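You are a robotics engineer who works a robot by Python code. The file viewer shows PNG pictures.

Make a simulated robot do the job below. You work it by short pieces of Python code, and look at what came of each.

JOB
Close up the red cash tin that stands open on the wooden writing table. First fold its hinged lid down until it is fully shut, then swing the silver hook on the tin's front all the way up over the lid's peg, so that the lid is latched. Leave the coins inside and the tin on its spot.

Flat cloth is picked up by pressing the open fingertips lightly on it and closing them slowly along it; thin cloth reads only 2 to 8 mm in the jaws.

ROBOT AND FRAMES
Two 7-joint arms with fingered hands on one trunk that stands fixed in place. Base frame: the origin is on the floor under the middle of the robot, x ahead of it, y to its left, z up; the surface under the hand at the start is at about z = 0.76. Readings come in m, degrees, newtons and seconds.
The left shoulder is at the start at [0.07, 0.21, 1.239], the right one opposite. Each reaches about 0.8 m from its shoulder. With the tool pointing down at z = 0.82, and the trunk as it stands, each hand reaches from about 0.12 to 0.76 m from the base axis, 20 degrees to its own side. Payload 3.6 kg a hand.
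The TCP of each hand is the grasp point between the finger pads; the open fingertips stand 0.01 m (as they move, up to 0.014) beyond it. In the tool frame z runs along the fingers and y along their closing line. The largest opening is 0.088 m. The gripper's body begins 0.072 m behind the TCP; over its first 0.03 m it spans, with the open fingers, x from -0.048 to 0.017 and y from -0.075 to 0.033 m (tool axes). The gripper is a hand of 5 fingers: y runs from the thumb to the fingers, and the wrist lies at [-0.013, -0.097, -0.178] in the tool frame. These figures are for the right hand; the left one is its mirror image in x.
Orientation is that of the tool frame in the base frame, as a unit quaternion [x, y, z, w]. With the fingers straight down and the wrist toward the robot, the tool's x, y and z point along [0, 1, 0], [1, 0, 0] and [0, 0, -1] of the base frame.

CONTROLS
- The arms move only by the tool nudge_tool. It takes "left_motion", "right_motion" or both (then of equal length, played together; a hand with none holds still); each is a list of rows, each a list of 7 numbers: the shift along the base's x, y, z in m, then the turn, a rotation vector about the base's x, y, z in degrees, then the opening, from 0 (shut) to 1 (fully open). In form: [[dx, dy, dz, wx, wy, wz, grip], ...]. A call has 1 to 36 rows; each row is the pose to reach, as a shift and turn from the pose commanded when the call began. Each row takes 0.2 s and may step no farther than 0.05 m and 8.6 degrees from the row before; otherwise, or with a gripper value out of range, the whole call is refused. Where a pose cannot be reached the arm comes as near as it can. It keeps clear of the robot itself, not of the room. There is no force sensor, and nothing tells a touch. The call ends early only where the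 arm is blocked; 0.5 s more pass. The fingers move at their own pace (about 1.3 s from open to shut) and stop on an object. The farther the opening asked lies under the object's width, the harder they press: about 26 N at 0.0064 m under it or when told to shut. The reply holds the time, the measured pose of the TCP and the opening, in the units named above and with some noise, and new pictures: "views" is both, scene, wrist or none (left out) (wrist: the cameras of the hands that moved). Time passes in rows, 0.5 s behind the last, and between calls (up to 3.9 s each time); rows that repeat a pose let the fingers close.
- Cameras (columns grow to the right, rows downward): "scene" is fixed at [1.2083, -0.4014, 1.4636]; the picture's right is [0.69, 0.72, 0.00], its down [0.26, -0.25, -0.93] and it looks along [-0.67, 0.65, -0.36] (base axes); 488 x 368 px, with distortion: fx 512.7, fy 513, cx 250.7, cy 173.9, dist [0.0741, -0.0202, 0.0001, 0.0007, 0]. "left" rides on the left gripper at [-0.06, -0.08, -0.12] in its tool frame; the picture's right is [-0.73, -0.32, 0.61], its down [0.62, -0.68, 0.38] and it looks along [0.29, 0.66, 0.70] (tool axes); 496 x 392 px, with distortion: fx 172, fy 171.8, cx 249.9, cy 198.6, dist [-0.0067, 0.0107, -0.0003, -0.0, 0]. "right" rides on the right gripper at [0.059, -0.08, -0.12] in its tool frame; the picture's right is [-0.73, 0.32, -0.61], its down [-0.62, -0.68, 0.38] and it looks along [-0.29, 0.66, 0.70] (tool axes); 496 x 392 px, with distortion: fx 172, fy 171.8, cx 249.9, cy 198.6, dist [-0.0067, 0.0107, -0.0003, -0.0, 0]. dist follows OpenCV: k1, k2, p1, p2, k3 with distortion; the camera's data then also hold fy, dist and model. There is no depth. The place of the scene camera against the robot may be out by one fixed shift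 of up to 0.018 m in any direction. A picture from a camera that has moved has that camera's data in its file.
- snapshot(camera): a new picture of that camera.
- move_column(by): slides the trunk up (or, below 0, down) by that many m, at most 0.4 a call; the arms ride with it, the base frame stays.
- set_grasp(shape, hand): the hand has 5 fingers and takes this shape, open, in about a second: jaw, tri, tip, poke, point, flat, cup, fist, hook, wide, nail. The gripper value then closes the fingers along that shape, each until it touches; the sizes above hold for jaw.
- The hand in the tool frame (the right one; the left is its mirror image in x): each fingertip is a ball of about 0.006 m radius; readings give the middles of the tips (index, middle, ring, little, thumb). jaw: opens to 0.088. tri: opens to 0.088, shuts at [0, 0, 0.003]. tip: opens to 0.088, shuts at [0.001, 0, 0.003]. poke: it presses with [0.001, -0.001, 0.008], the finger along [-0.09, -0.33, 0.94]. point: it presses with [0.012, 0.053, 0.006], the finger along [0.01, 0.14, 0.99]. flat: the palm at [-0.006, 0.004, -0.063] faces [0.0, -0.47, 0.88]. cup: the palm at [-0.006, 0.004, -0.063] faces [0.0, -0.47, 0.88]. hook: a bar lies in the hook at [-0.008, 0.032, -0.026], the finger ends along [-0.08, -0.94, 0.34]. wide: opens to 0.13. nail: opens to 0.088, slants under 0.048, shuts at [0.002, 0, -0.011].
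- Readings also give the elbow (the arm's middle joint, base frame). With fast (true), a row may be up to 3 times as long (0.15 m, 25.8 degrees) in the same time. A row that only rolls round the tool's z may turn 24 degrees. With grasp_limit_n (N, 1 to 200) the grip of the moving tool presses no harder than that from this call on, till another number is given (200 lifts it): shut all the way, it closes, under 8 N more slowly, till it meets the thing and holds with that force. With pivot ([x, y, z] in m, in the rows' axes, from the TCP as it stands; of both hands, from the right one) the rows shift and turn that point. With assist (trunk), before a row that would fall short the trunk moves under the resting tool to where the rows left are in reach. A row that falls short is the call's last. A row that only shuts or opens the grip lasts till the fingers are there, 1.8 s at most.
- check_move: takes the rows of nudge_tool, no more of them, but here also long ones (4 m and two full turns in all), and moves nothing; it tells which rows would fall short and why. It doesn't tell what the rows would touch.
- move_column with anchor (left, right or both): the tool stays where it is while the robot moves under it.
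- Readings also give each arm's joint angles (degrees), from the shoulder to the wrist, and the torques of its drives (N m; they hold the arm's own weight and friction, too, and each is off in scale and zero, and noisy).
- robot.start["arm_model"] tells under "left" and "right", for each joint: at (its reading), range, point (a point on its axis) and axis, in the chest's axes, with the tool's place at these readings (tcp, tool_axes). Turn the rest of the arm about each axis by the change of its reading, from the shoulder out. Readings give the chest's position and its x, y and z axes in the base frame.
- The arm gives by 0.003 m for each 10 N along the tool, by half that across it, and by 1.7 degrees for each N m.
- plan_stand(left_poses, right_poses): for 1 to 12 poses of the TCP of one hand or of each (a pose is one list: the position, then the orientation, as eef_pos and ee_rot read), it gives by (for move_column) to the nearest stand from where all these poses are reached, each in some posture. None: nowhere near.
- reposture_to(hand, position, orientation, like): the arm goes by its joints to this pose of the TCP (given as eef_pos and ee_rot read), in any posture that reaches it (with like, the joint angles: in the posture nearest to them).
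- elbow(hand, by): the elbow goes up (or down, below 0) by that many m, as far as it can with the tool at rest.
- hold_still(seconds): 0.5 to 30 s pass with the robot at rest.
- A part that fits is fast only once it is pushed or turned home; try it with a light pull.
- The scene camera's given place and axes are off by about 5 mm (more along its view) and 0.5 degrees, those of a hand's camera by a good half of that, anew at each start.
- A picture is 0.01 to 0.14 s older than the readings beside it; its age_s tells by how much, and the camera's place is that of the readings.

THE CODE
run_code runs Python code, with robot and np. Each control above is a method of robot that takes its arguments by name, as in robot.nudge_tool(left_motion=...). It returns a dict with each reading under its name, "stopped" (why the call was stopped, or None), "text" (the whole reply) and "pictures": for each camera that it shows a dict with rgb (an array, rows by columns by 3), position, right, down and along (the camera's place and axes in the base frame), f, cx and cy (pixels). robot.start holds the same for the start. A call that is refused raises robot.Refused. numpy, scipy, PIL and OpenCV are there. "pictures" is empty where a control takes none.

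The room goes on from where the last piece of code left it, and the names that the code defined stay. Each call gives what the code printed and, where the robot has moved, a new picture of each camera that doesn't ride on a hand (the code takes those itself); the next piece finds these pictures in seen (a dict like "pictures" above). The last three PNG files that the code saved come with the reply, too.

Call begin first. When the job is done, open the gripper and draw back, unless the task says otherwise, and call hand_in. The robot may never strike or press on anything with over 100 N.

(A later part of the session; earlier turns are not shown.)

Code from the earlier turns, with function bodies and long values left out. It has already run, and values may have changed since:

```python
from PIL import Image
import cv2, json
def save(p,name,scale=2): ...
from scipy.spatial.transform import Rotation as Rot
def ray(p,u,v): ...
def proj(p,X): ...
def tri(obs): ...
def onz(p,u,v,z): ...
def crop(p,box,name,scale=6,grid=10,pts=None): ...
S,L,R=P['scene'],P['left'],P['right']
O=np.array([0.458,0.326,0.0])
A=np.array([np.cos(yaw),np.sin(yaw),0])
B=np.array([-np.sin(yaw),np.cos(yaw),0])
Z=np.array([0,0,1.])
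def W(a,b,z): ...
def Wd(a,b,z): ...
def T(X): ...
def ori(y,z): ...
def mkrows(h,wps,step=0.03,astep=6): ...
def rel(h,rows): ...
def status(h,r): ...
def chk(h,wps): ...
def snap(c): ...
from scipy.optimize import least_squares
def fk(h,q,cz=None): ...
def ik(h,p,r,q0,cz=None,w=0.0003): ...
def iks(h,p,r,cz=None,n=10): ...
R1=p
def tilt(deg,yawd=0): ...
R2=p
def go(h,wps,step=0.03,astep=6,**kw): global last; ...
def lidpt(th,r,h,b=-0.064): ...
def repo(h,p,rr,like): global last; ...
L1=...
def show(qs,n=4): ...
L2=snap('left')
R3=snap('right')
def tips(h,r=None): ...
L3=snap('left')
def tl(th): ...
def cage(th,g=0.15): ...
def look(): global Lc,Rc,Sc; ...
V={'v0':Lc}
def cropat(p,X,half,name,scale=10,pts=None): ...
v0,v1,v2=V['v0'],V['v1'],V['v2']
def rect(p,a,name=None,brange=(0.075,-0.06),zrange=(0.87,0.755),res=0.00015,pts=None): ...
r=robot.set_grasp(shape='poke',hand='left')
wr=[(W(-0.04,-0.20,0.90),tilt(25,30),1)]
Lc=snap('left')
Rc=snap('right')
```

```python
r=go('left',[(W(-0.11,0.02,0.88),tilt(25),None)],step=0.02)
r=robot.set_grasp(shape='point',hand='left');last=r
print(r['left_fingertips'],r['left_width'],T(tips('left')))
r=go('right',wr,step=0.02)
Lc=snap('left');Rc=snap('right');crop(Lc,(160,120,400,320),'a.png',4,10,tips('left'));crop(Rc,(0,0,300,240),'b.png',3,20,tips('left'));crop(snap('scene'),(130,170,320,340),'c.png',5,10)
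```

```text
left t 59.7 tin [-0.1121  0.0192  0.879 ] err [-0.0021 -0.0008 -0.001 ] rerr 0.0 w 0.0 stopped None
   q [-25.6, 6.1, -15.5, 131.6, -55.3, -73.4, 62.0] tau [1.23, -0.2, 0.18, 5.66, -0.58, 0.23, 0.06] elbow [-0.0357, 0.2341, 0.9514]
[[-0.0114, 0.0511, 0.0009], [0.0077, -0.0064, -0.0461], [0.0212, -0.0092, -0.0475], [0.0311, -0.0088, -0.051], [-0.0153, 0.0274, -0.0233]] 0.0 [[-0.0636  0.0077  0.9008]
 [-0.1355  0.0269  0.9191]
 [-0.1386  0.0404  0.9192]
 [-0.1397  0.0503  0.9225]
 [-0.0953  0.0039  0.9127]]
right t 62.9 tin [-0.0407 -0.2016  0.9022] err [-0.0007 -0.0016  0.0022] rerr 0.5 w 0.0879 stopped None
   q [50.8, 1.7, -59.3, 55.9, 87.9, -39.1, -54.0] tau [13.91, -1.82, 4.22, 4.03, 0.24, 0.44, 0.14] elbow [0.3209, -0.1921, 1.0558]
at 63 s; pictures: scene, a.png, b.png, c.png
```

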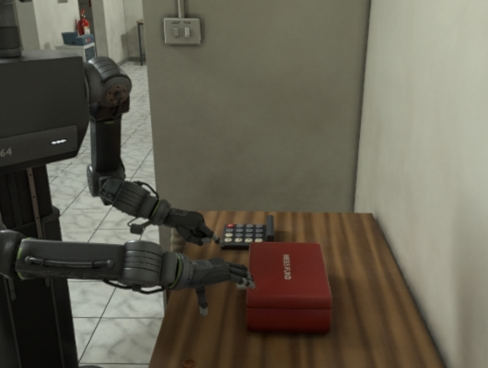

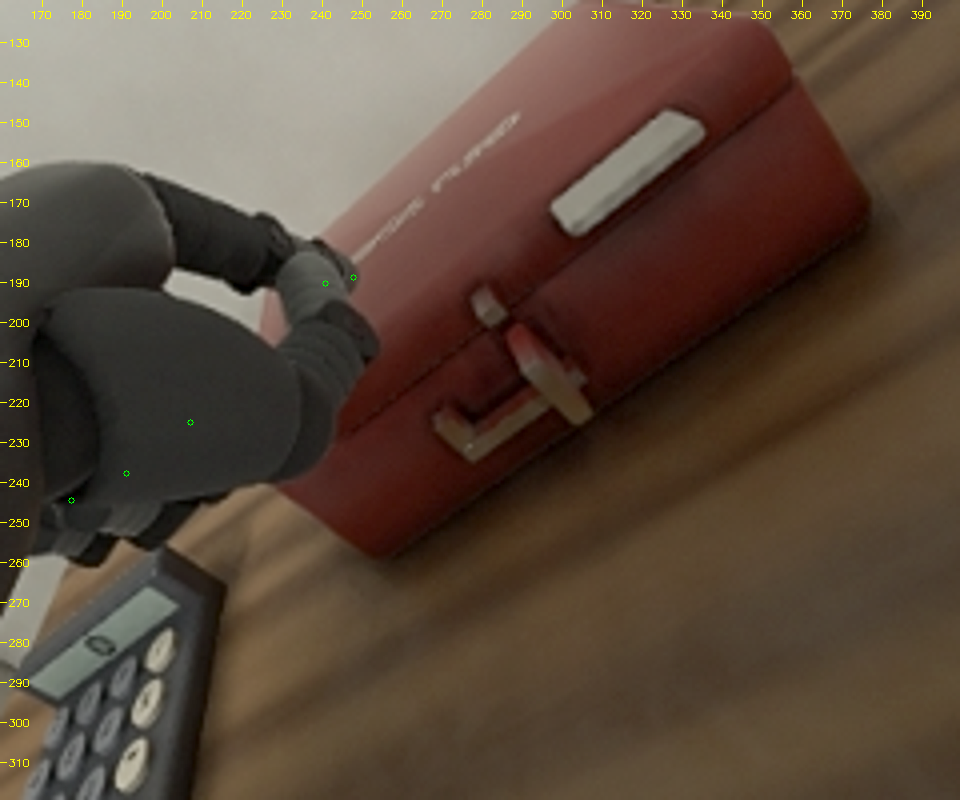

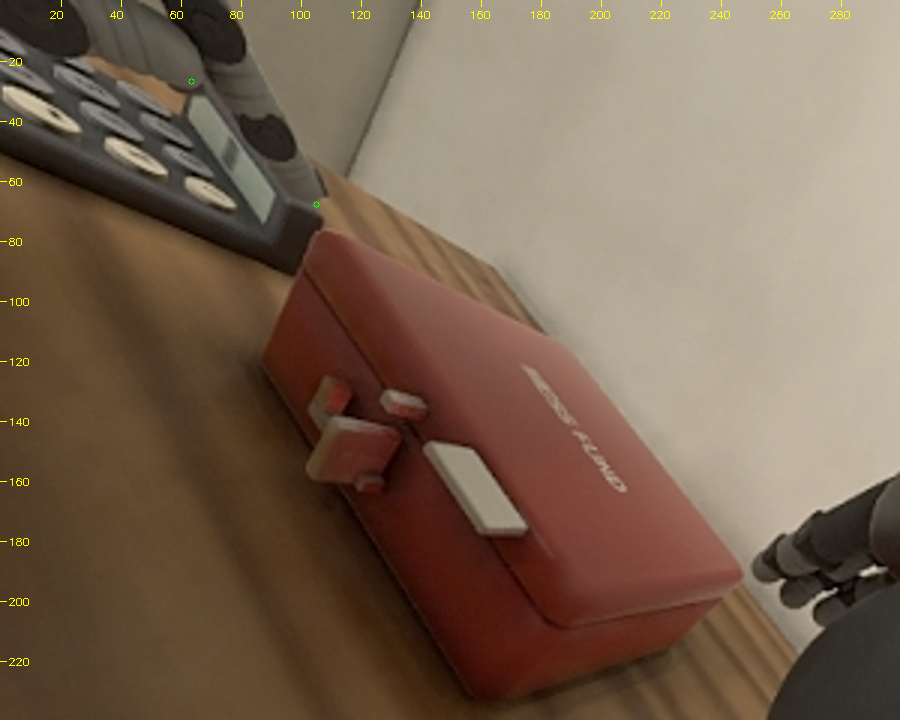

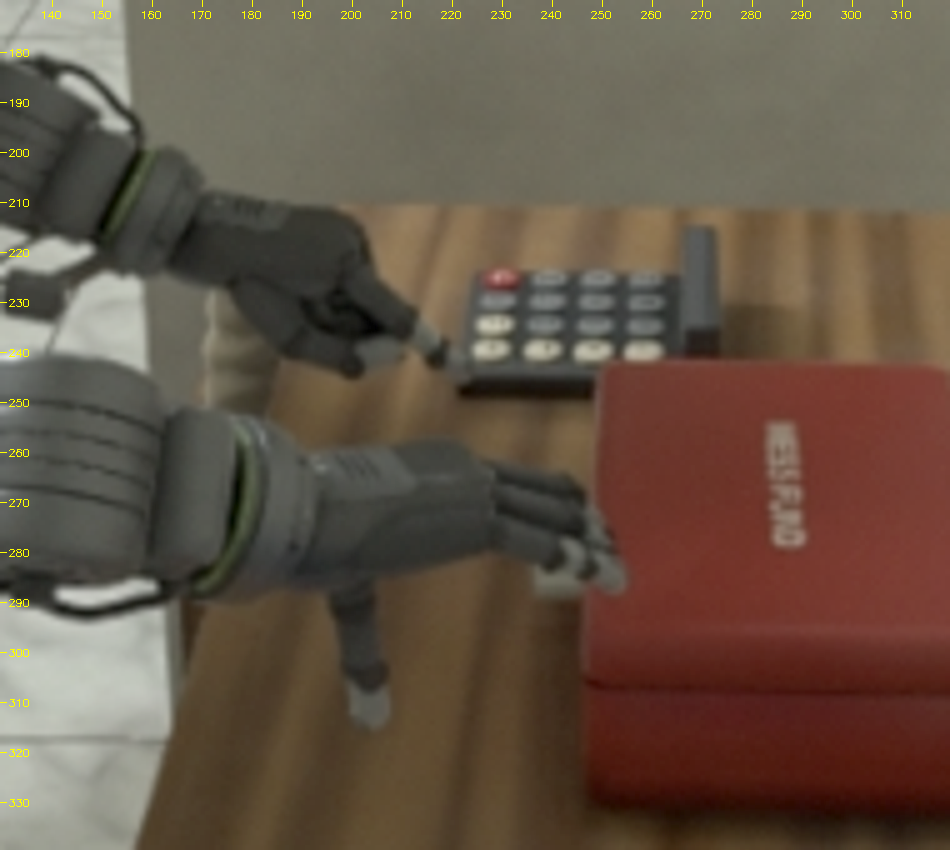

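```python
V['v3']=Lc;R5=Rc
cropat(Lc,W(-0.015,0.012,0.812),32,'a.png',14)
cropat(R5,W(-0.015,0.012,0.812),28,'b.png',16)
crop(R5,(205,150,345,320),'c.png',6,10,tips('right'))
```

```text
at 63 s; pictures: a.png, b.png, c.png
```

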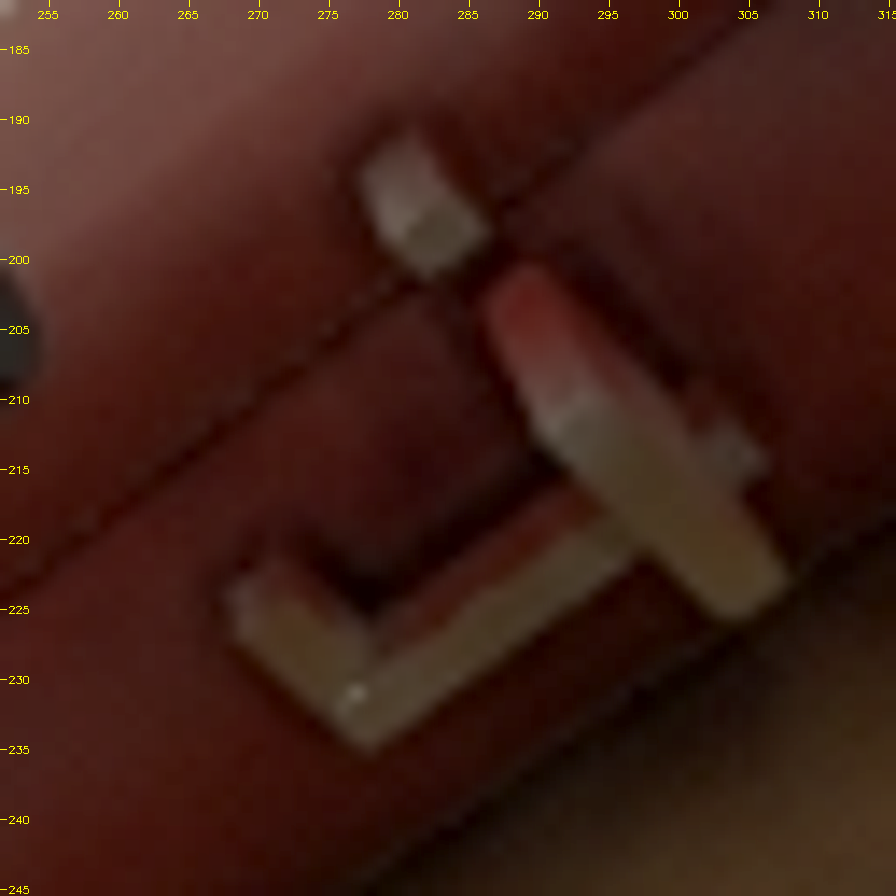

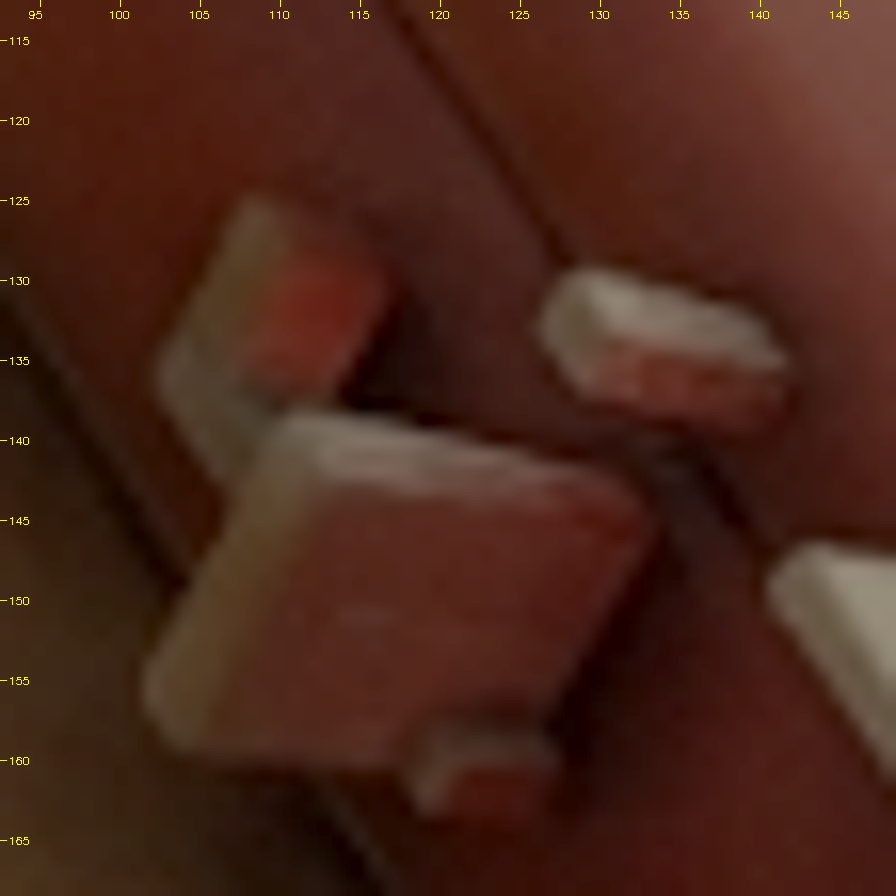

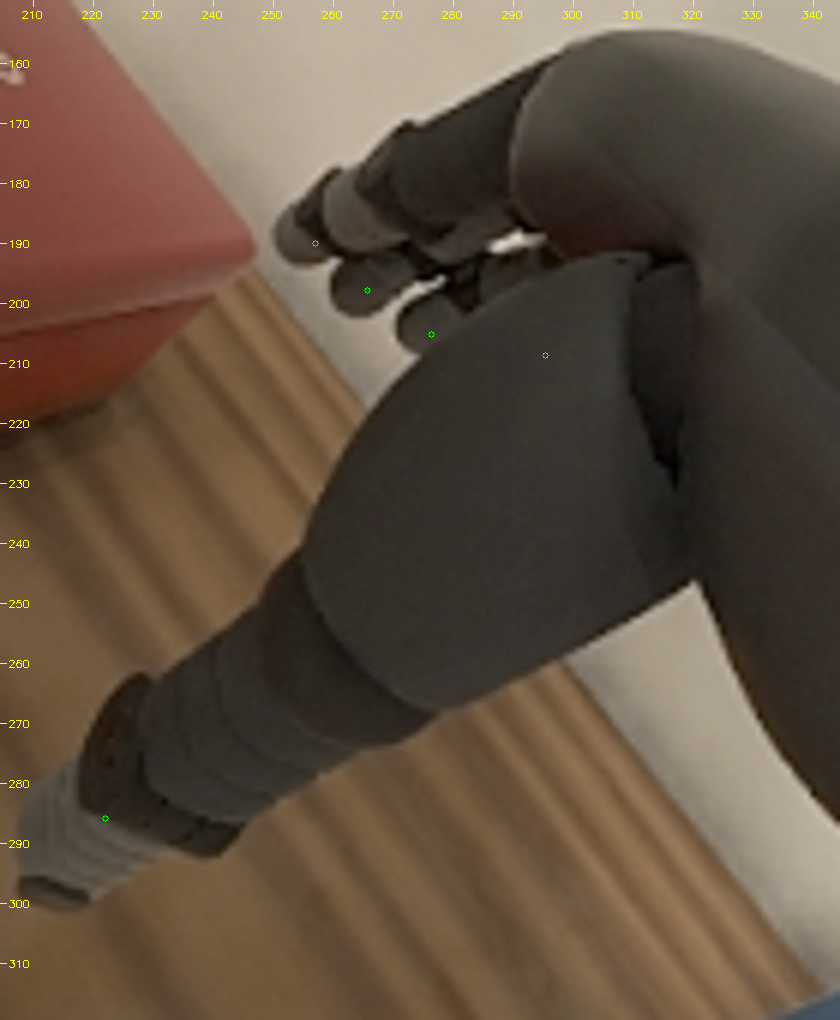

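```python
v3=V['v3']
def adj(p,d):
    M=np.stack([p['right'],p['down'],p['along']],1)
    q=dict(p);q['position']=np.array(p['position'])+M@d[:3]
    M2=M@Rot.from_rotvec(d[3:]).as_matrix()
    q['right'],q['down'],q['along']=M2.T
    return q
l,rr_='l','r'
OBS={'Lcorner':[(l,v0,243.5,327.5),(l,v1,313.8,230),(l,v2,410.5,286.5),(l,v3,277.7,235.2),(rr_,R5,102,135.5),(rr_,R3,98.3,123),(rr_,R1,149.3,147.7),(rr_,R2,138.3,161.3)],
'noseTL':[(l,v0,231.5,312.5),(l,v1,297.5,210.5),(l,v2,398.7,271),(l,v3,268.3,226),(rr_,R5,108,124.5),(rr_,R3,103.2,113.5)],
'noseTR':[(l,v0,236,310),(l,v1,305,204.5),(l,v2,409,264.5)],
'noseTRback':[(l,v0,239,305.5),(l,v2,400,256),(rr_,R5,117,130),(rr_,R3,111,118),(rr_,R1,161,141.3),(rr_,R2,151.7,153.8)],
'wingTL':[(l,v0,248,300.5),(l,v1,337,171.5),(l,v3,289.7,212),(rr_,R5,110,138.3),(rr_,R3,108,124.7),(rr_,R1,172,162.3),(rr_,R2,164.3,175.7)],
'wingBL':[(l,v0,267,325),(l,v1,365,204),(l,v3,304,226),(rr_,R5,101.2,155.5),(rr_,R3,100.3,139.3),(rr_,R1,166,172.7),(rr_,R2,157,187.5)],
'wingTRback':[(l,v0,258.5,284),(l,v3,290,200),(rr_,R5,133.7,145),(rr_,R3,126.5,130),(rr_,R1,186,156),(rr_,R2,179.5,169.7)],
'peg':[(l,v0,244.5,280),(l,v1,323.5,153.5),(l,v2,472.5,211),(l,v3,282.7,198.3),(rr_,R5,128.7,133)],
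'coinB':[(l,L,309,200),(rr_,R,33,156),(rr_,R1,211.7,148),(rr_,R2,203,163.7),(rr_,R3,167,163),(l,L2,377,373.5)],
'coinB3':[(l,L,304,223),(rr_,R1,178,118),(rr_,R2,167.5,133.5),(rr_,R3,146.3,136)],
'coinout':[(l,L,390,147),(rr_,R,152,238),(rr_,R2,243,316.5),(rr_,R3,116.5,285)],
'tabR_in':[(l,L,250,150.5),(l,L1,338.5,231),(l,L2,296,231),(rr_,R1,337,58),(rr_,R2,321,79.5),(rr_,R3,270.5,112)],
'pegtip':[(l,L,245,174),(l,L1,299.5,263),(l,L2,235,283),(rr_,R1,304,16),(rr_,R2,290,43),(rr_,R3,247,89)]}
names=list(OBS);X0=np.array([tri([o[1:] for o in OBS[k]])[0] for k in names])
def res(x):
    d={'l':x[:6],'r':x[6:12]};X=x[12:].reshape(-1,3);out=[]
    for k,Xk in zip(names,X):
        for c,p,u,v in OBS[k]: out+=list((proj(adj(p,d[c]),Xk)[0]-[u,v])/0.8)
    for c in d: out+=list(d[c][:3]/0.003)+list(d[c][3:]/np.radians(0.3))
    return np.array(out)
s=least_squares(res,np.r_[np.zeros(12),X0.ravel()],x_scale=0.003,loss='soft_l1')
D={'left':s.x[:6],'right':s.x[6:12]}
print('rms before',np.sqrt(np.mean(res(np.r_[np.zeros(12),X0.ravel()])**2))*.8,'after',np.sqrt(np.mean(s.fun**2))*.8)
for c in D:print(c,D[c][:3]*1000,np.degrees(D[c][3:]))
for k,Xk in zip(names,s.x[12:].reshape(-1,3)):print(k,T(Xk))
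tp=W(0.2367,-0.071,1.0182);print('left index in L3',proj(L3,tp),proj(adj(L3,D['left']),tp),'seen 250.5,218')
print('right tips',proj(R5,tips('right'))[:3],proj(adj(R5,D['right']),tips('right'))[:3])
print('left index in R5',proj(adj(R5,D['right']),tips('left')[0]))
```

```text
rms before 1.540897237815412 after 0.5592205868960065
left [ 2.0357 -2.3313  8.1282] [-0.002   0.1698 -0.2916]
right [2.6781 0.1142 4.5478] [-0.3596  0.0536 -0.1595]
Lcorner [-0.0149  0.0404  0.7907]
noseTL [-0.0149  0.0401  0.8132]
noseTR [-0.0144  0.0325  0.8131]
noseTRback [-0.0065  0.0321  0.8128]
wingTL [-0.0315 -0.0024  0.822 ]
wingBL [-0.0318 -0.0024  0.7903]
wingTRback [-0.007 -0.01   0.823]
peg [-0.0184 -0.0059  0.8383]
coinB [ 0.1092 -0.0261  0.7661]
coinB3 [0.1087 0.0642 0.7669]
coinout [-0.1123 -0.2263  0.7607]
tabR_in [ 0.2238 -0.0922  1.0222]
pegtip [ 0.2174 -0.0074  1.0169]
left index in L3 [[254.3342 215.2946]] [[251.6921 218.7628]] seen 250.5,218
right tips [[257.0338 190.1371]
 [265.7607 197.8747]
 [276.4067 205.2678]] [[254.5228 188.7464]
 [263.5157 196.7117]
 [274.4138 204.3134]]
left index in R5 [[97.1706 61.2081]]
at 63 s; pictures: none, as the robot has not moved
```

```python
PB,PZ=-0.0063,0.8063
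off=np.array([-0.0114,0.0511,0.0009])
RT=tilt(25)
def fin(a,b,z,R_=None):
    R_=R_ or RT
    return (W(a,b,z)-R_.apply(off),R_,None)
def wing(psi,u=0.011,n=0.0105,a=-0.022):
    t=np.radians(psi)
    return fin(a,PB-u*np.sin(t)+n*np.cos(t),PZ+u*np.cos(t)+n*np.sin(t))
def asnap(c): return adj(snap(c),D[c])
def hookpts(psi):
    t=np.radians(psi);out=[]
    for a,u,n in [(-0.015,-0.0157,0.0465),(-0.015,0.007,0.0465),(-0.015,0.007,0.0387),(-0.0315,0.016,0.004),(-0.0315,-0.016,0.004),(-0.0315,0.016,-0.004),(-0.0315,-0.016,-0.004)]:
        out.append(W(a,PB-u*np.sin(t)+n*np.cos(t),PZ+u*np.cos(t)+n*np.sin(t)))
    return np.array(out+[W(-0.0184,-0.0059,0.8383)])
def look2(psi):
    global Lc,Rc
    Lc=asnap('left');Rc=asnap('right');print('index',T(tips('left')[0]))
    pp=np.vstack([hookpts(psi),tips('left')[:1]])
    cropat(Lc,W(-0.015,0.0,0.815),60,'a.png',7,pp);cropat(Rc,W(-0.015,0.0,0.815),45,'b.png',10,pp)
wp=[fin(-0.05,0.014,0.835),fin(-0.022,0.014,0.8175)]
chk('left',wp+[wing(p) for p in range(0,91,15)])
r=go('left',wp[:1],step=0.015)
r=go('left',wp[1:],step=0.006)
look2(0)
```

```text
every row is in reach
left fingertips at the last pose, as now bent (base frame): [[0.454, 0.298, 0.814], [0.39, 0.261, 0.836], [0.379, 0.268, 0.839], [0.37, 0.274, 0.843], [0.435, 0.273, 0.827]]
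left t 64.5 tin [-0.096   0.0245  0.8125] err [ 0.0007 -0.0009 -0.0017] rerr 0.0 w 0.0 stopped None
   q [-25.3, 8.0, -13.3, 118.8, -56.3, -65.4, 73.0] tau [0.5, 1.33, 0.11, 5.49, -0.56, 0.18, 0.07] elbow [-0.0364, 0.2471, 0.9514]
left t 66.3 tin [-0.0685  0.0264  0.797 ] err [0.0002 0.001  0.0003] rerr 0.0 w 0.0 stopped None
   q [-21.2, 13.1, -13.7, 113.4, -52.5, -65.7, 76.9] tau [1.48, 1.69, 0.73, 5.42, -0.65, 0.1, 0.08] elbow [-0.0124, 0.2735, 0.948]
index [-0.0237  0.0149  0.8151]
at 66 s; pictures: scene, a.png, b.png
```

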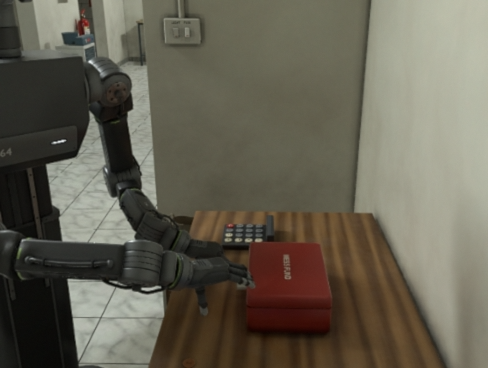

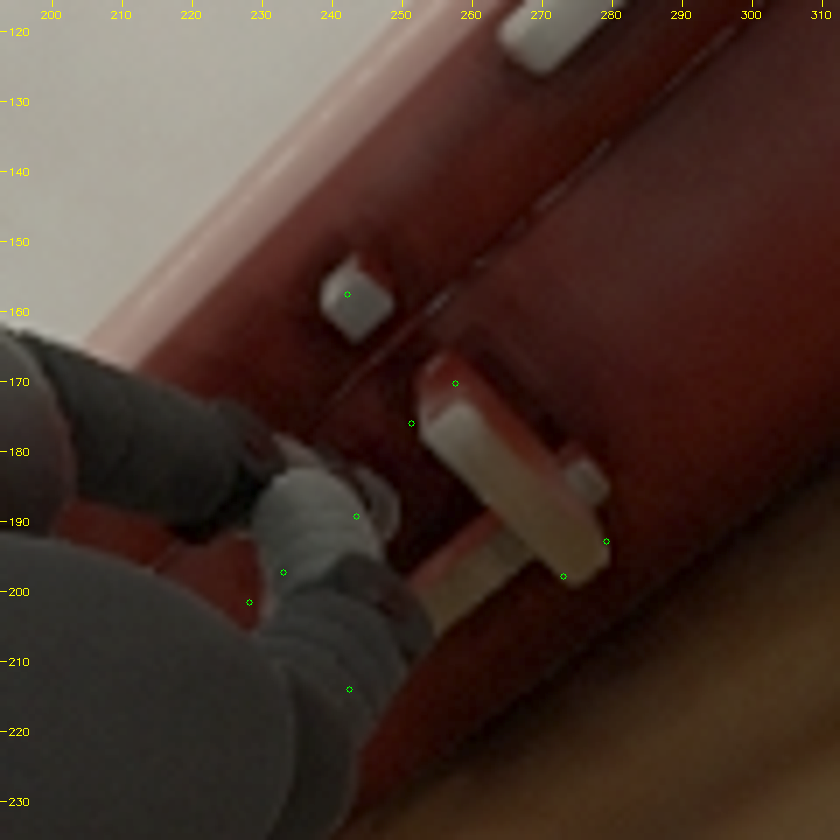

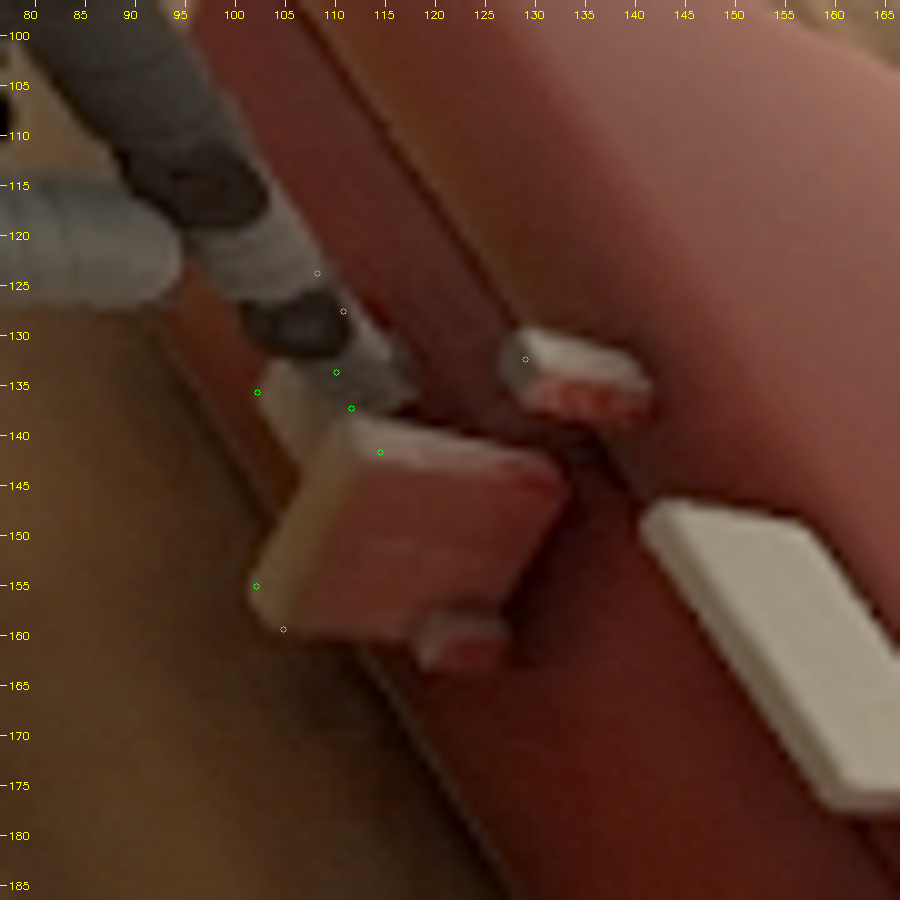

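```python
print(last['left_fingertips'][0])
off=np.array(last['left_fingertips'][0])
r=go('left',[wing(0,n=0.014),wing(0,n=0.012)]+[wing(p) for p in range(0,36,5)],step=0.004)
print(last['left_fingertips'][0])
look2(35)
```

```text
[-0.0114, 0.0483, 0.0026]
left t 69.1 tin [-0.0658  0.0064  0.802 ] err [ 0.001  -0.001  -0.0013] rerr 0.0 w 0.0803 stopped None
   q [-18.4, 11.3, -14.8, 112.5, -52.9, -67.1, 74.9] tau [3.58, 1.34, 1.04, 5.15, -0.88, 0.33, 0.1] elbow [-0.0025, 0.2636, 0.9459]
[-0.013, 0.0525, -0.0023]
index [-0.0192 -0.0066  0.8263]
at 69 s; pictures: scene, a.png, b.png
```

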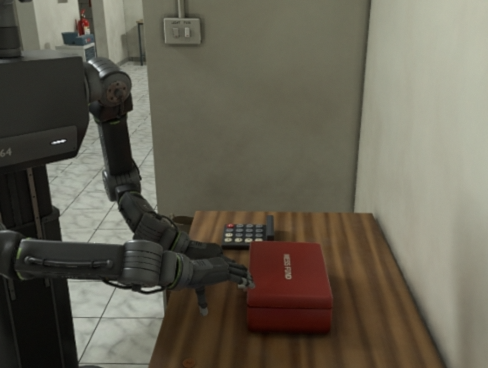

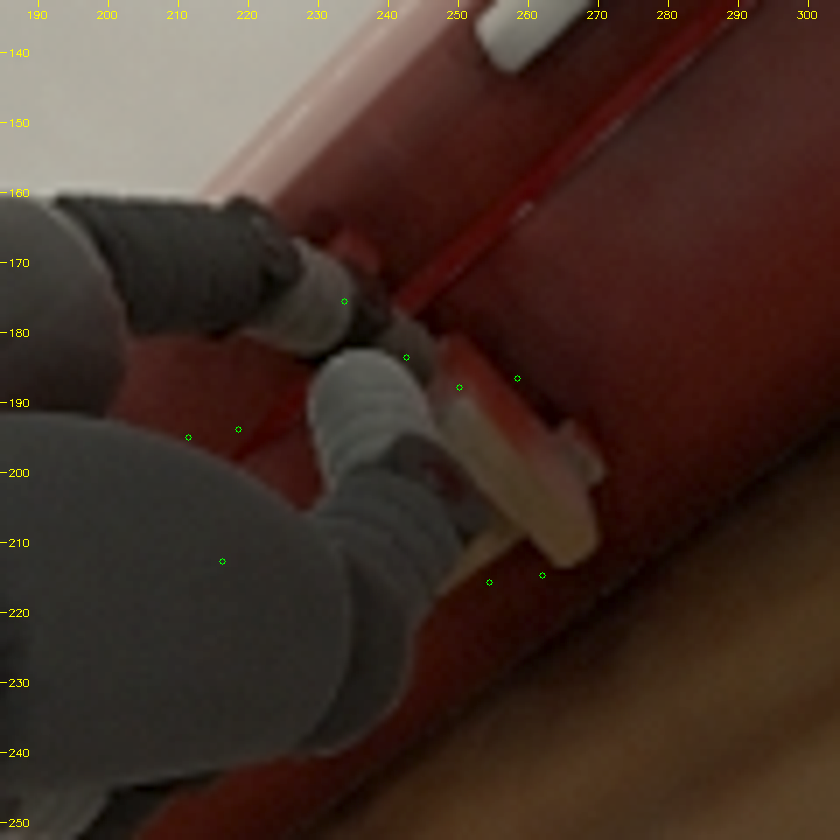

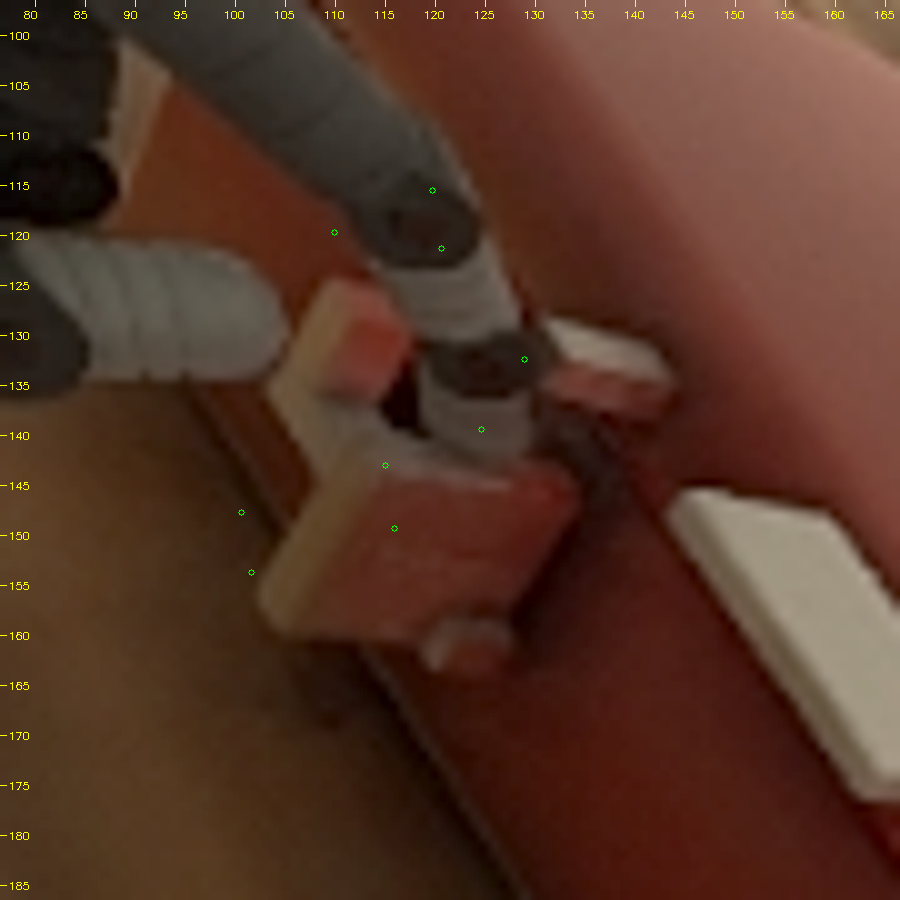

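```python
r=go('left',[fin(-0.030,0.004,0.821),fin(-0.05,0.014,0.825),fin(-0.06,0.04,0.83)],step=0.005)
print(last['left_fingertips'][0])
look2(0)
rect(Lc,-0.015,'c.png');
```

```text
left t 72.4 tin [-0.1044  0.0508  0.8109] err [ 0.0004 -0.0006 -0.001 ] rerr 0.0 w 0.0803 stopped None
   q [-29.4, 13.7, -14.6, 121.3, -55.4, -67.3, 78.0] tau [-0.37, 1.96, 0.62, 4.97, -0.74, 0.19, 0.12] elbow [-0.0543, 0.2765, 0.9641]
[-0.0104, 0.0525, 0.0005]
index [-0.0567  0.0404  0.8326]
at 72 s; pictures: scene, a.png, b.png, c.png
```

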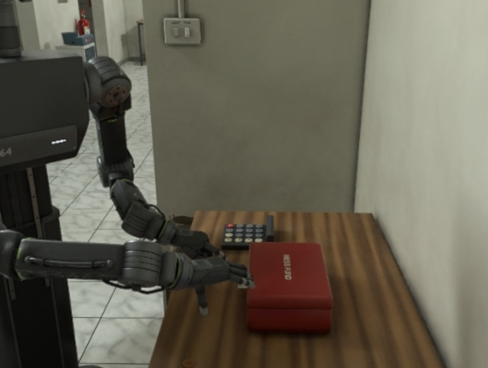

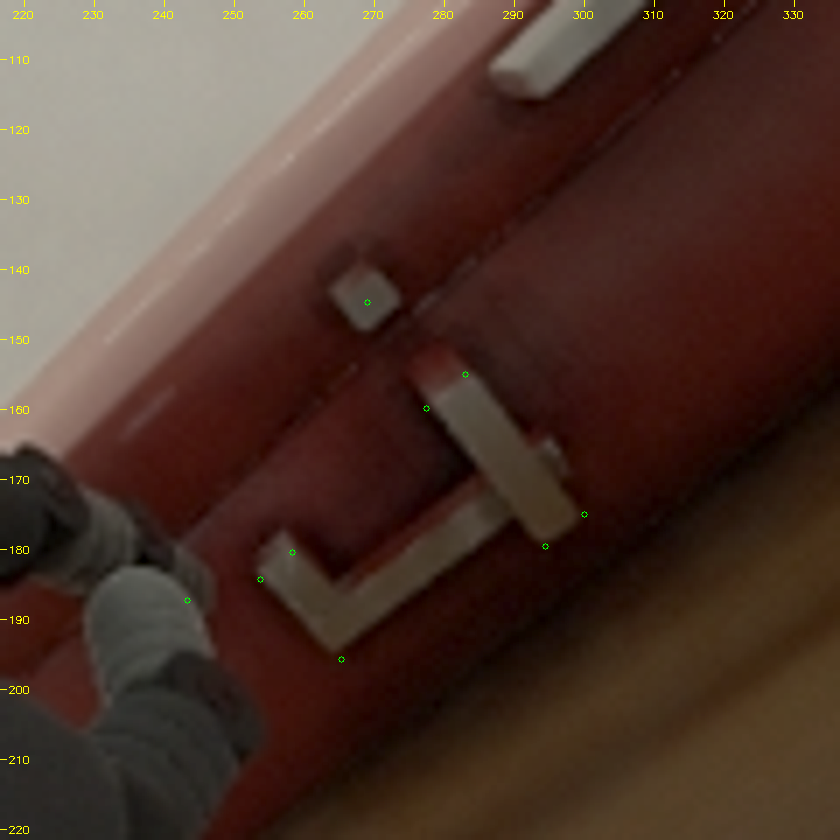

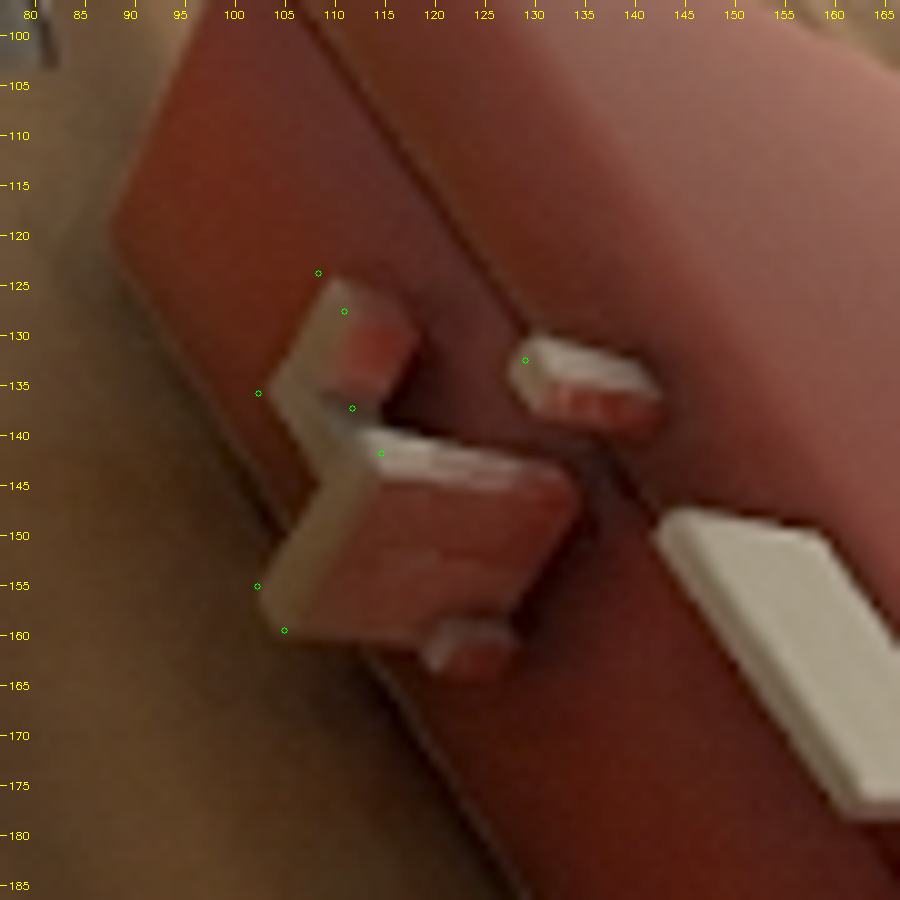

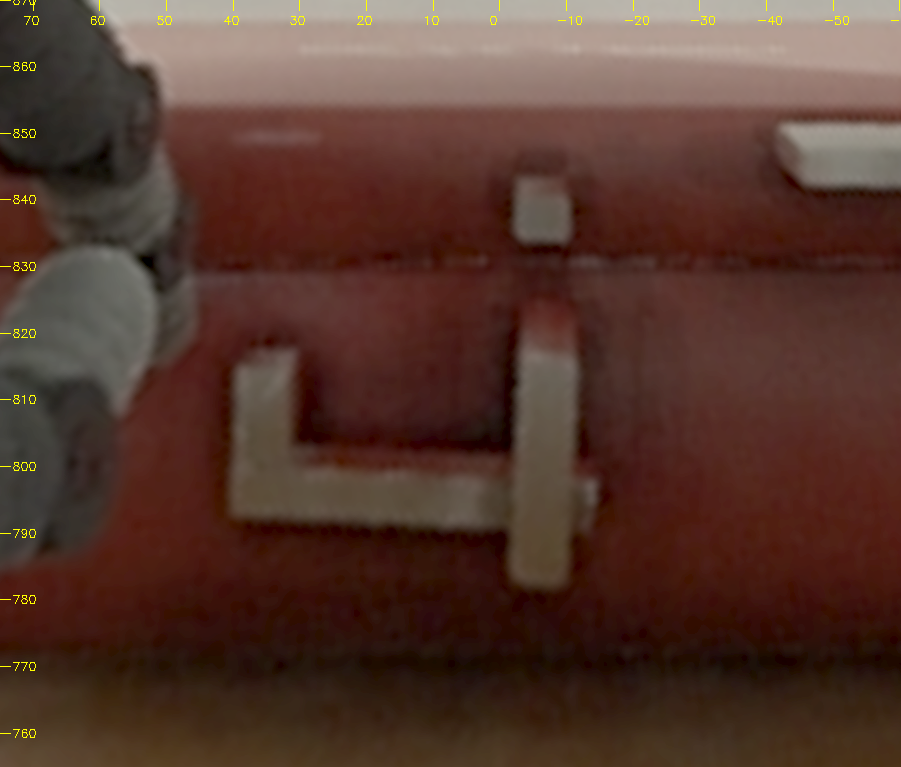

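```python
print('peg root',T(onz(adj(R5,D['right']),142,135,0.8423)),T(onz(adj(v2,D['left']),435.5,198,0.8423)),T(onz(adj(v3,D['left']),277,194,0.8423)))
print('bottom edge',T(onz(Lc,300,186.5,0.762)),T(onz(Lc,260,213,0.762)))
O=O+0.0012*A-0.0007*B
off=np.array([-0.011,0.0515,0.001])
RT=tilt(30)
def arm(psi,u=-0.0235,n=0.038,a=-0.0105,tl_=None):
    t=np.radians(psi)
    return fin(a,PB-u*np.sin(t)+n*np.cos(t),PZ+u*np.cos(t)+n*np.sin(t),tilt(30+min(psi,60)/6) if tl_ is None else tilt(tl_))
wp=[fin(-0.04,0.033,0.80),fin(-0.03,0.033,0.784)]
chk('left',wp+[arm(p) for p in range(0,91,15)])
r=go('left',wp,step=0.008)
look2(3)
crop(Rc,(0,60,200,240),'c.png',5,10,tips('left'))
```

```text
peg root [-0.0045 -0.0097  0.8423] [-0.0042 -0.0027  0.8423] [-0.0049 -0.0027  0.8423]
bottom edge [-0.0023 -0.0009  0.762 ] [0.0102 0.0718 0.762 ]
every row is in reach
left fingertips at the last pose, as now bent (base frame): [[0.44, 0.331, 0.845], [0.373, 0.291, 0.844], [0.361, 0.298, 0.846], [0.352, 0.303, 0.849], [0.418, 0.304, 0.846]]
left t 74.6 tin [-0.0738  0.0422  0.7565] err [ 0.0013 -0.0018 -0.0026] rerr 0.3 w 0.0803 stopped None
   q [-23.5, 12.8, -14.7, 104.1, -64.7, -60.2, 91.2] tau [1.61, 2.28, 0.64, 4.79, -0.56, 0.03, 0.08] elbow [-0.0255, 0.2719, 0.9529]
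index [-0.028   0.032   0.7823]
at 75 s; pictures: scene, a.png, b.png, c.png
```

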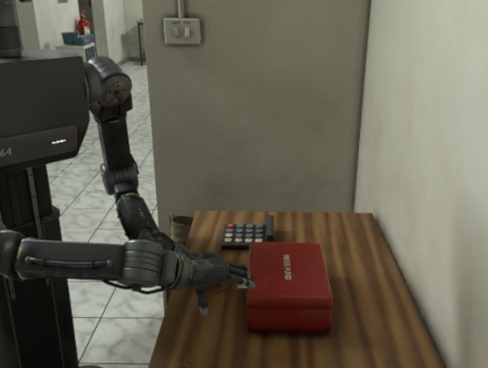

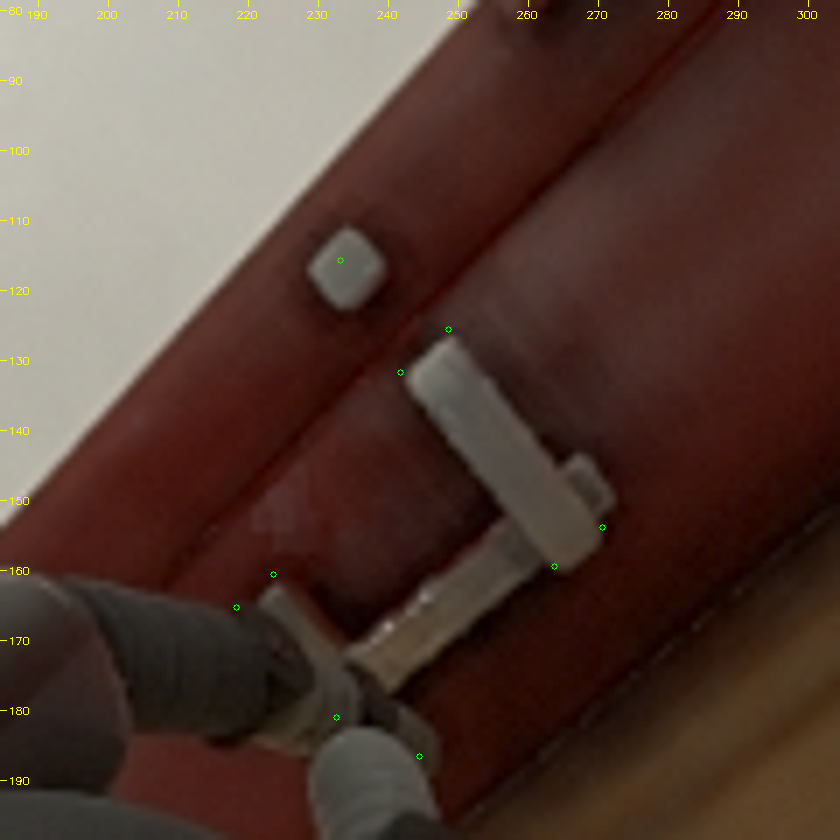

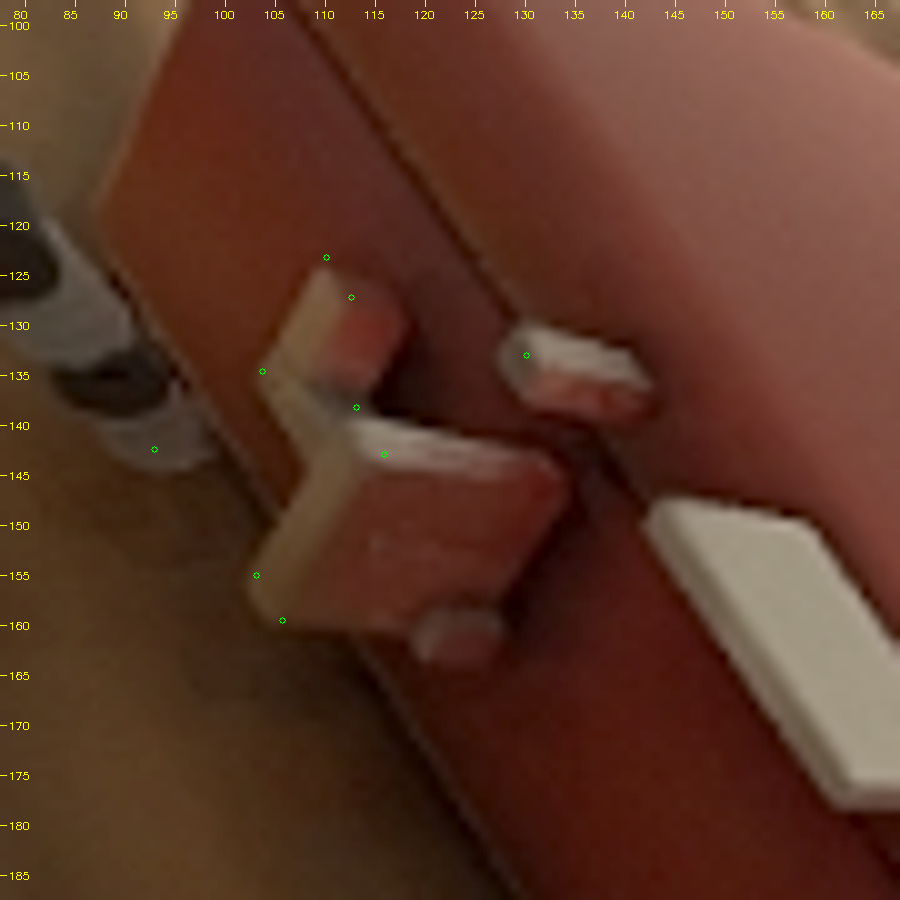

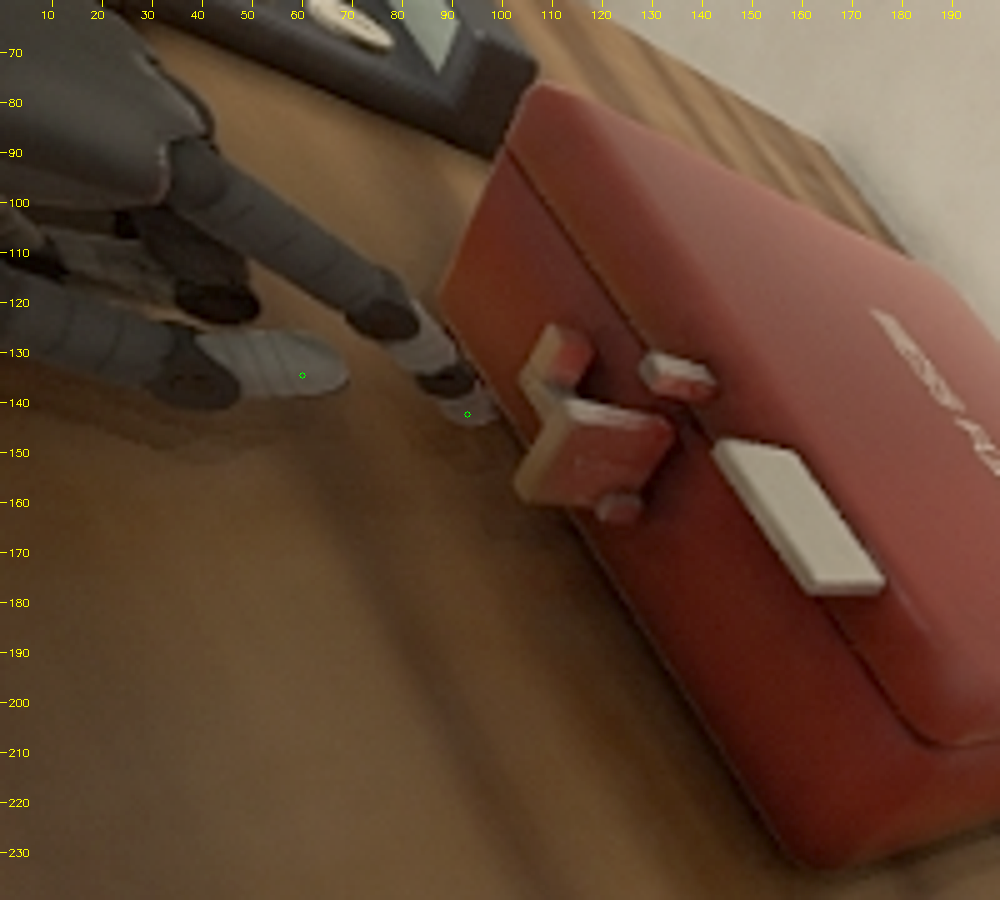

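```python
r=go('left',[fin(-0.0125,0.033,0.7835)],step=0.004)
print('index',T(tips('left')[0]),last['left_fingertips'][0])
r=go('left',[arm(p,a=-0.0118) for p in range(3,22,3)],step=0.004)
print(last['left_fingertips'][0])
look2(20)
```

```text
left t 76.2 tin [-0.0576  0.0443  0.7579] err [-0.      0.0003 -0.0007] rerr 0.3 w 0.0803 stopped None
   q [-21.8, 13.7, -13.4, 102.8, -62.6, -59.0, 90.3] tau [3.62, 3.17, 1.91, 5.66, -1.09, 0.03, 0.12] elbow [-0.0161, 0.2772, 0.9502]
index [-0.0133  0.0331  0.7825] [-0.0114, 0.0506, 0.0008]
left t 78.2 tin [-0.0546  0.0484  0.7686] err [ 0.0007 -0.0002 -0.0018] rerr 0.3 w 0.0 stopped None
   q [-22.6, 14.9, -14.2, 103.8, -66.1, -60.0, 92.7] tau [1.74, 2.95, 1.54, 5.34, -0.89, -0.13, 0.13] elbow [-0.0158, 0.2824, 0.9526]
[-0.0126, 0.0536, -0.0012]
index [-0.0106  0.0356  0.7991]
at 78 s; pictures: scene, a.png, b.png
```

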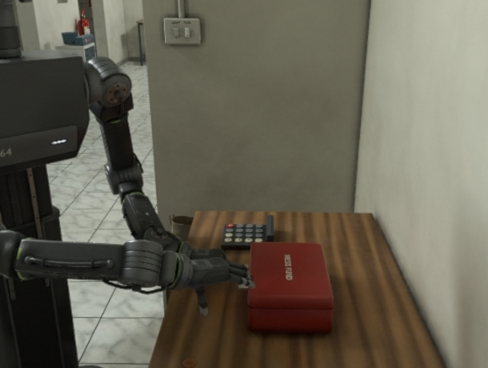

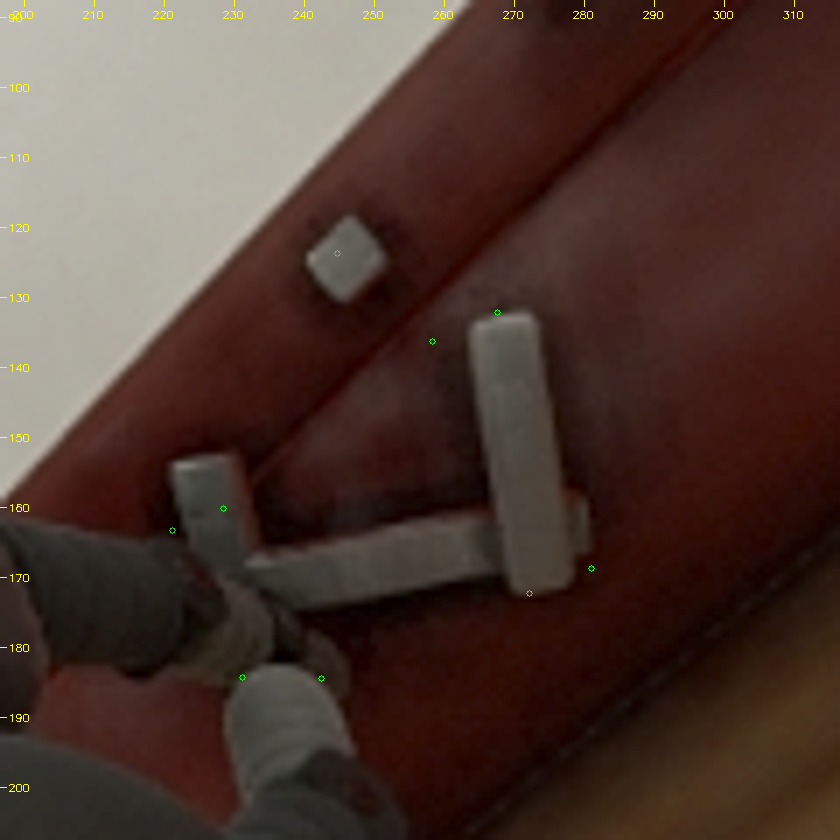

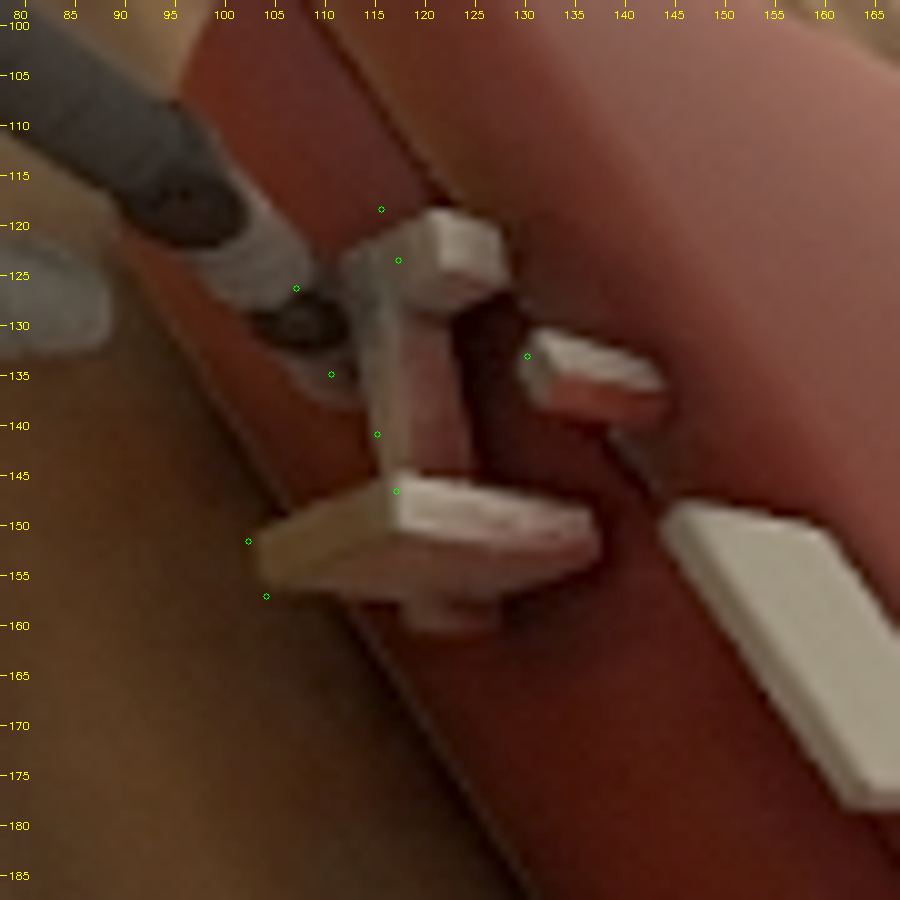

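```python
r=go('left',[arm(p,a=-0.0115,n=0.038-0.003*(p-21)/36) for p in range(24,58,3)],step=0.004)
print(last['left_fingertips'][0])
look2(60)
rect(Lc,-0.012,'c.png');
```

```text
left t 81.1 tin [-0.0511  0.0428  0.7895] err [ 0.0008 -0.0007 -0.0014] rerr 0.4 w 0.0808 stopped None
   q [-22.4, 14.6, -15.1, 104.3, -73.0, -61.5, 95.7] tau [2.21, 2.09, 1.03, 5.2, -0.82, 0.02, 0.08] elbow [-0.0162, 0.2799, 0.9535]
[-0.0118, 0.0525, -0.0007]
index [-0.0109  0.031   0.8233]
at 81 s; pictures: scene, a.png, b.png, c.png
```

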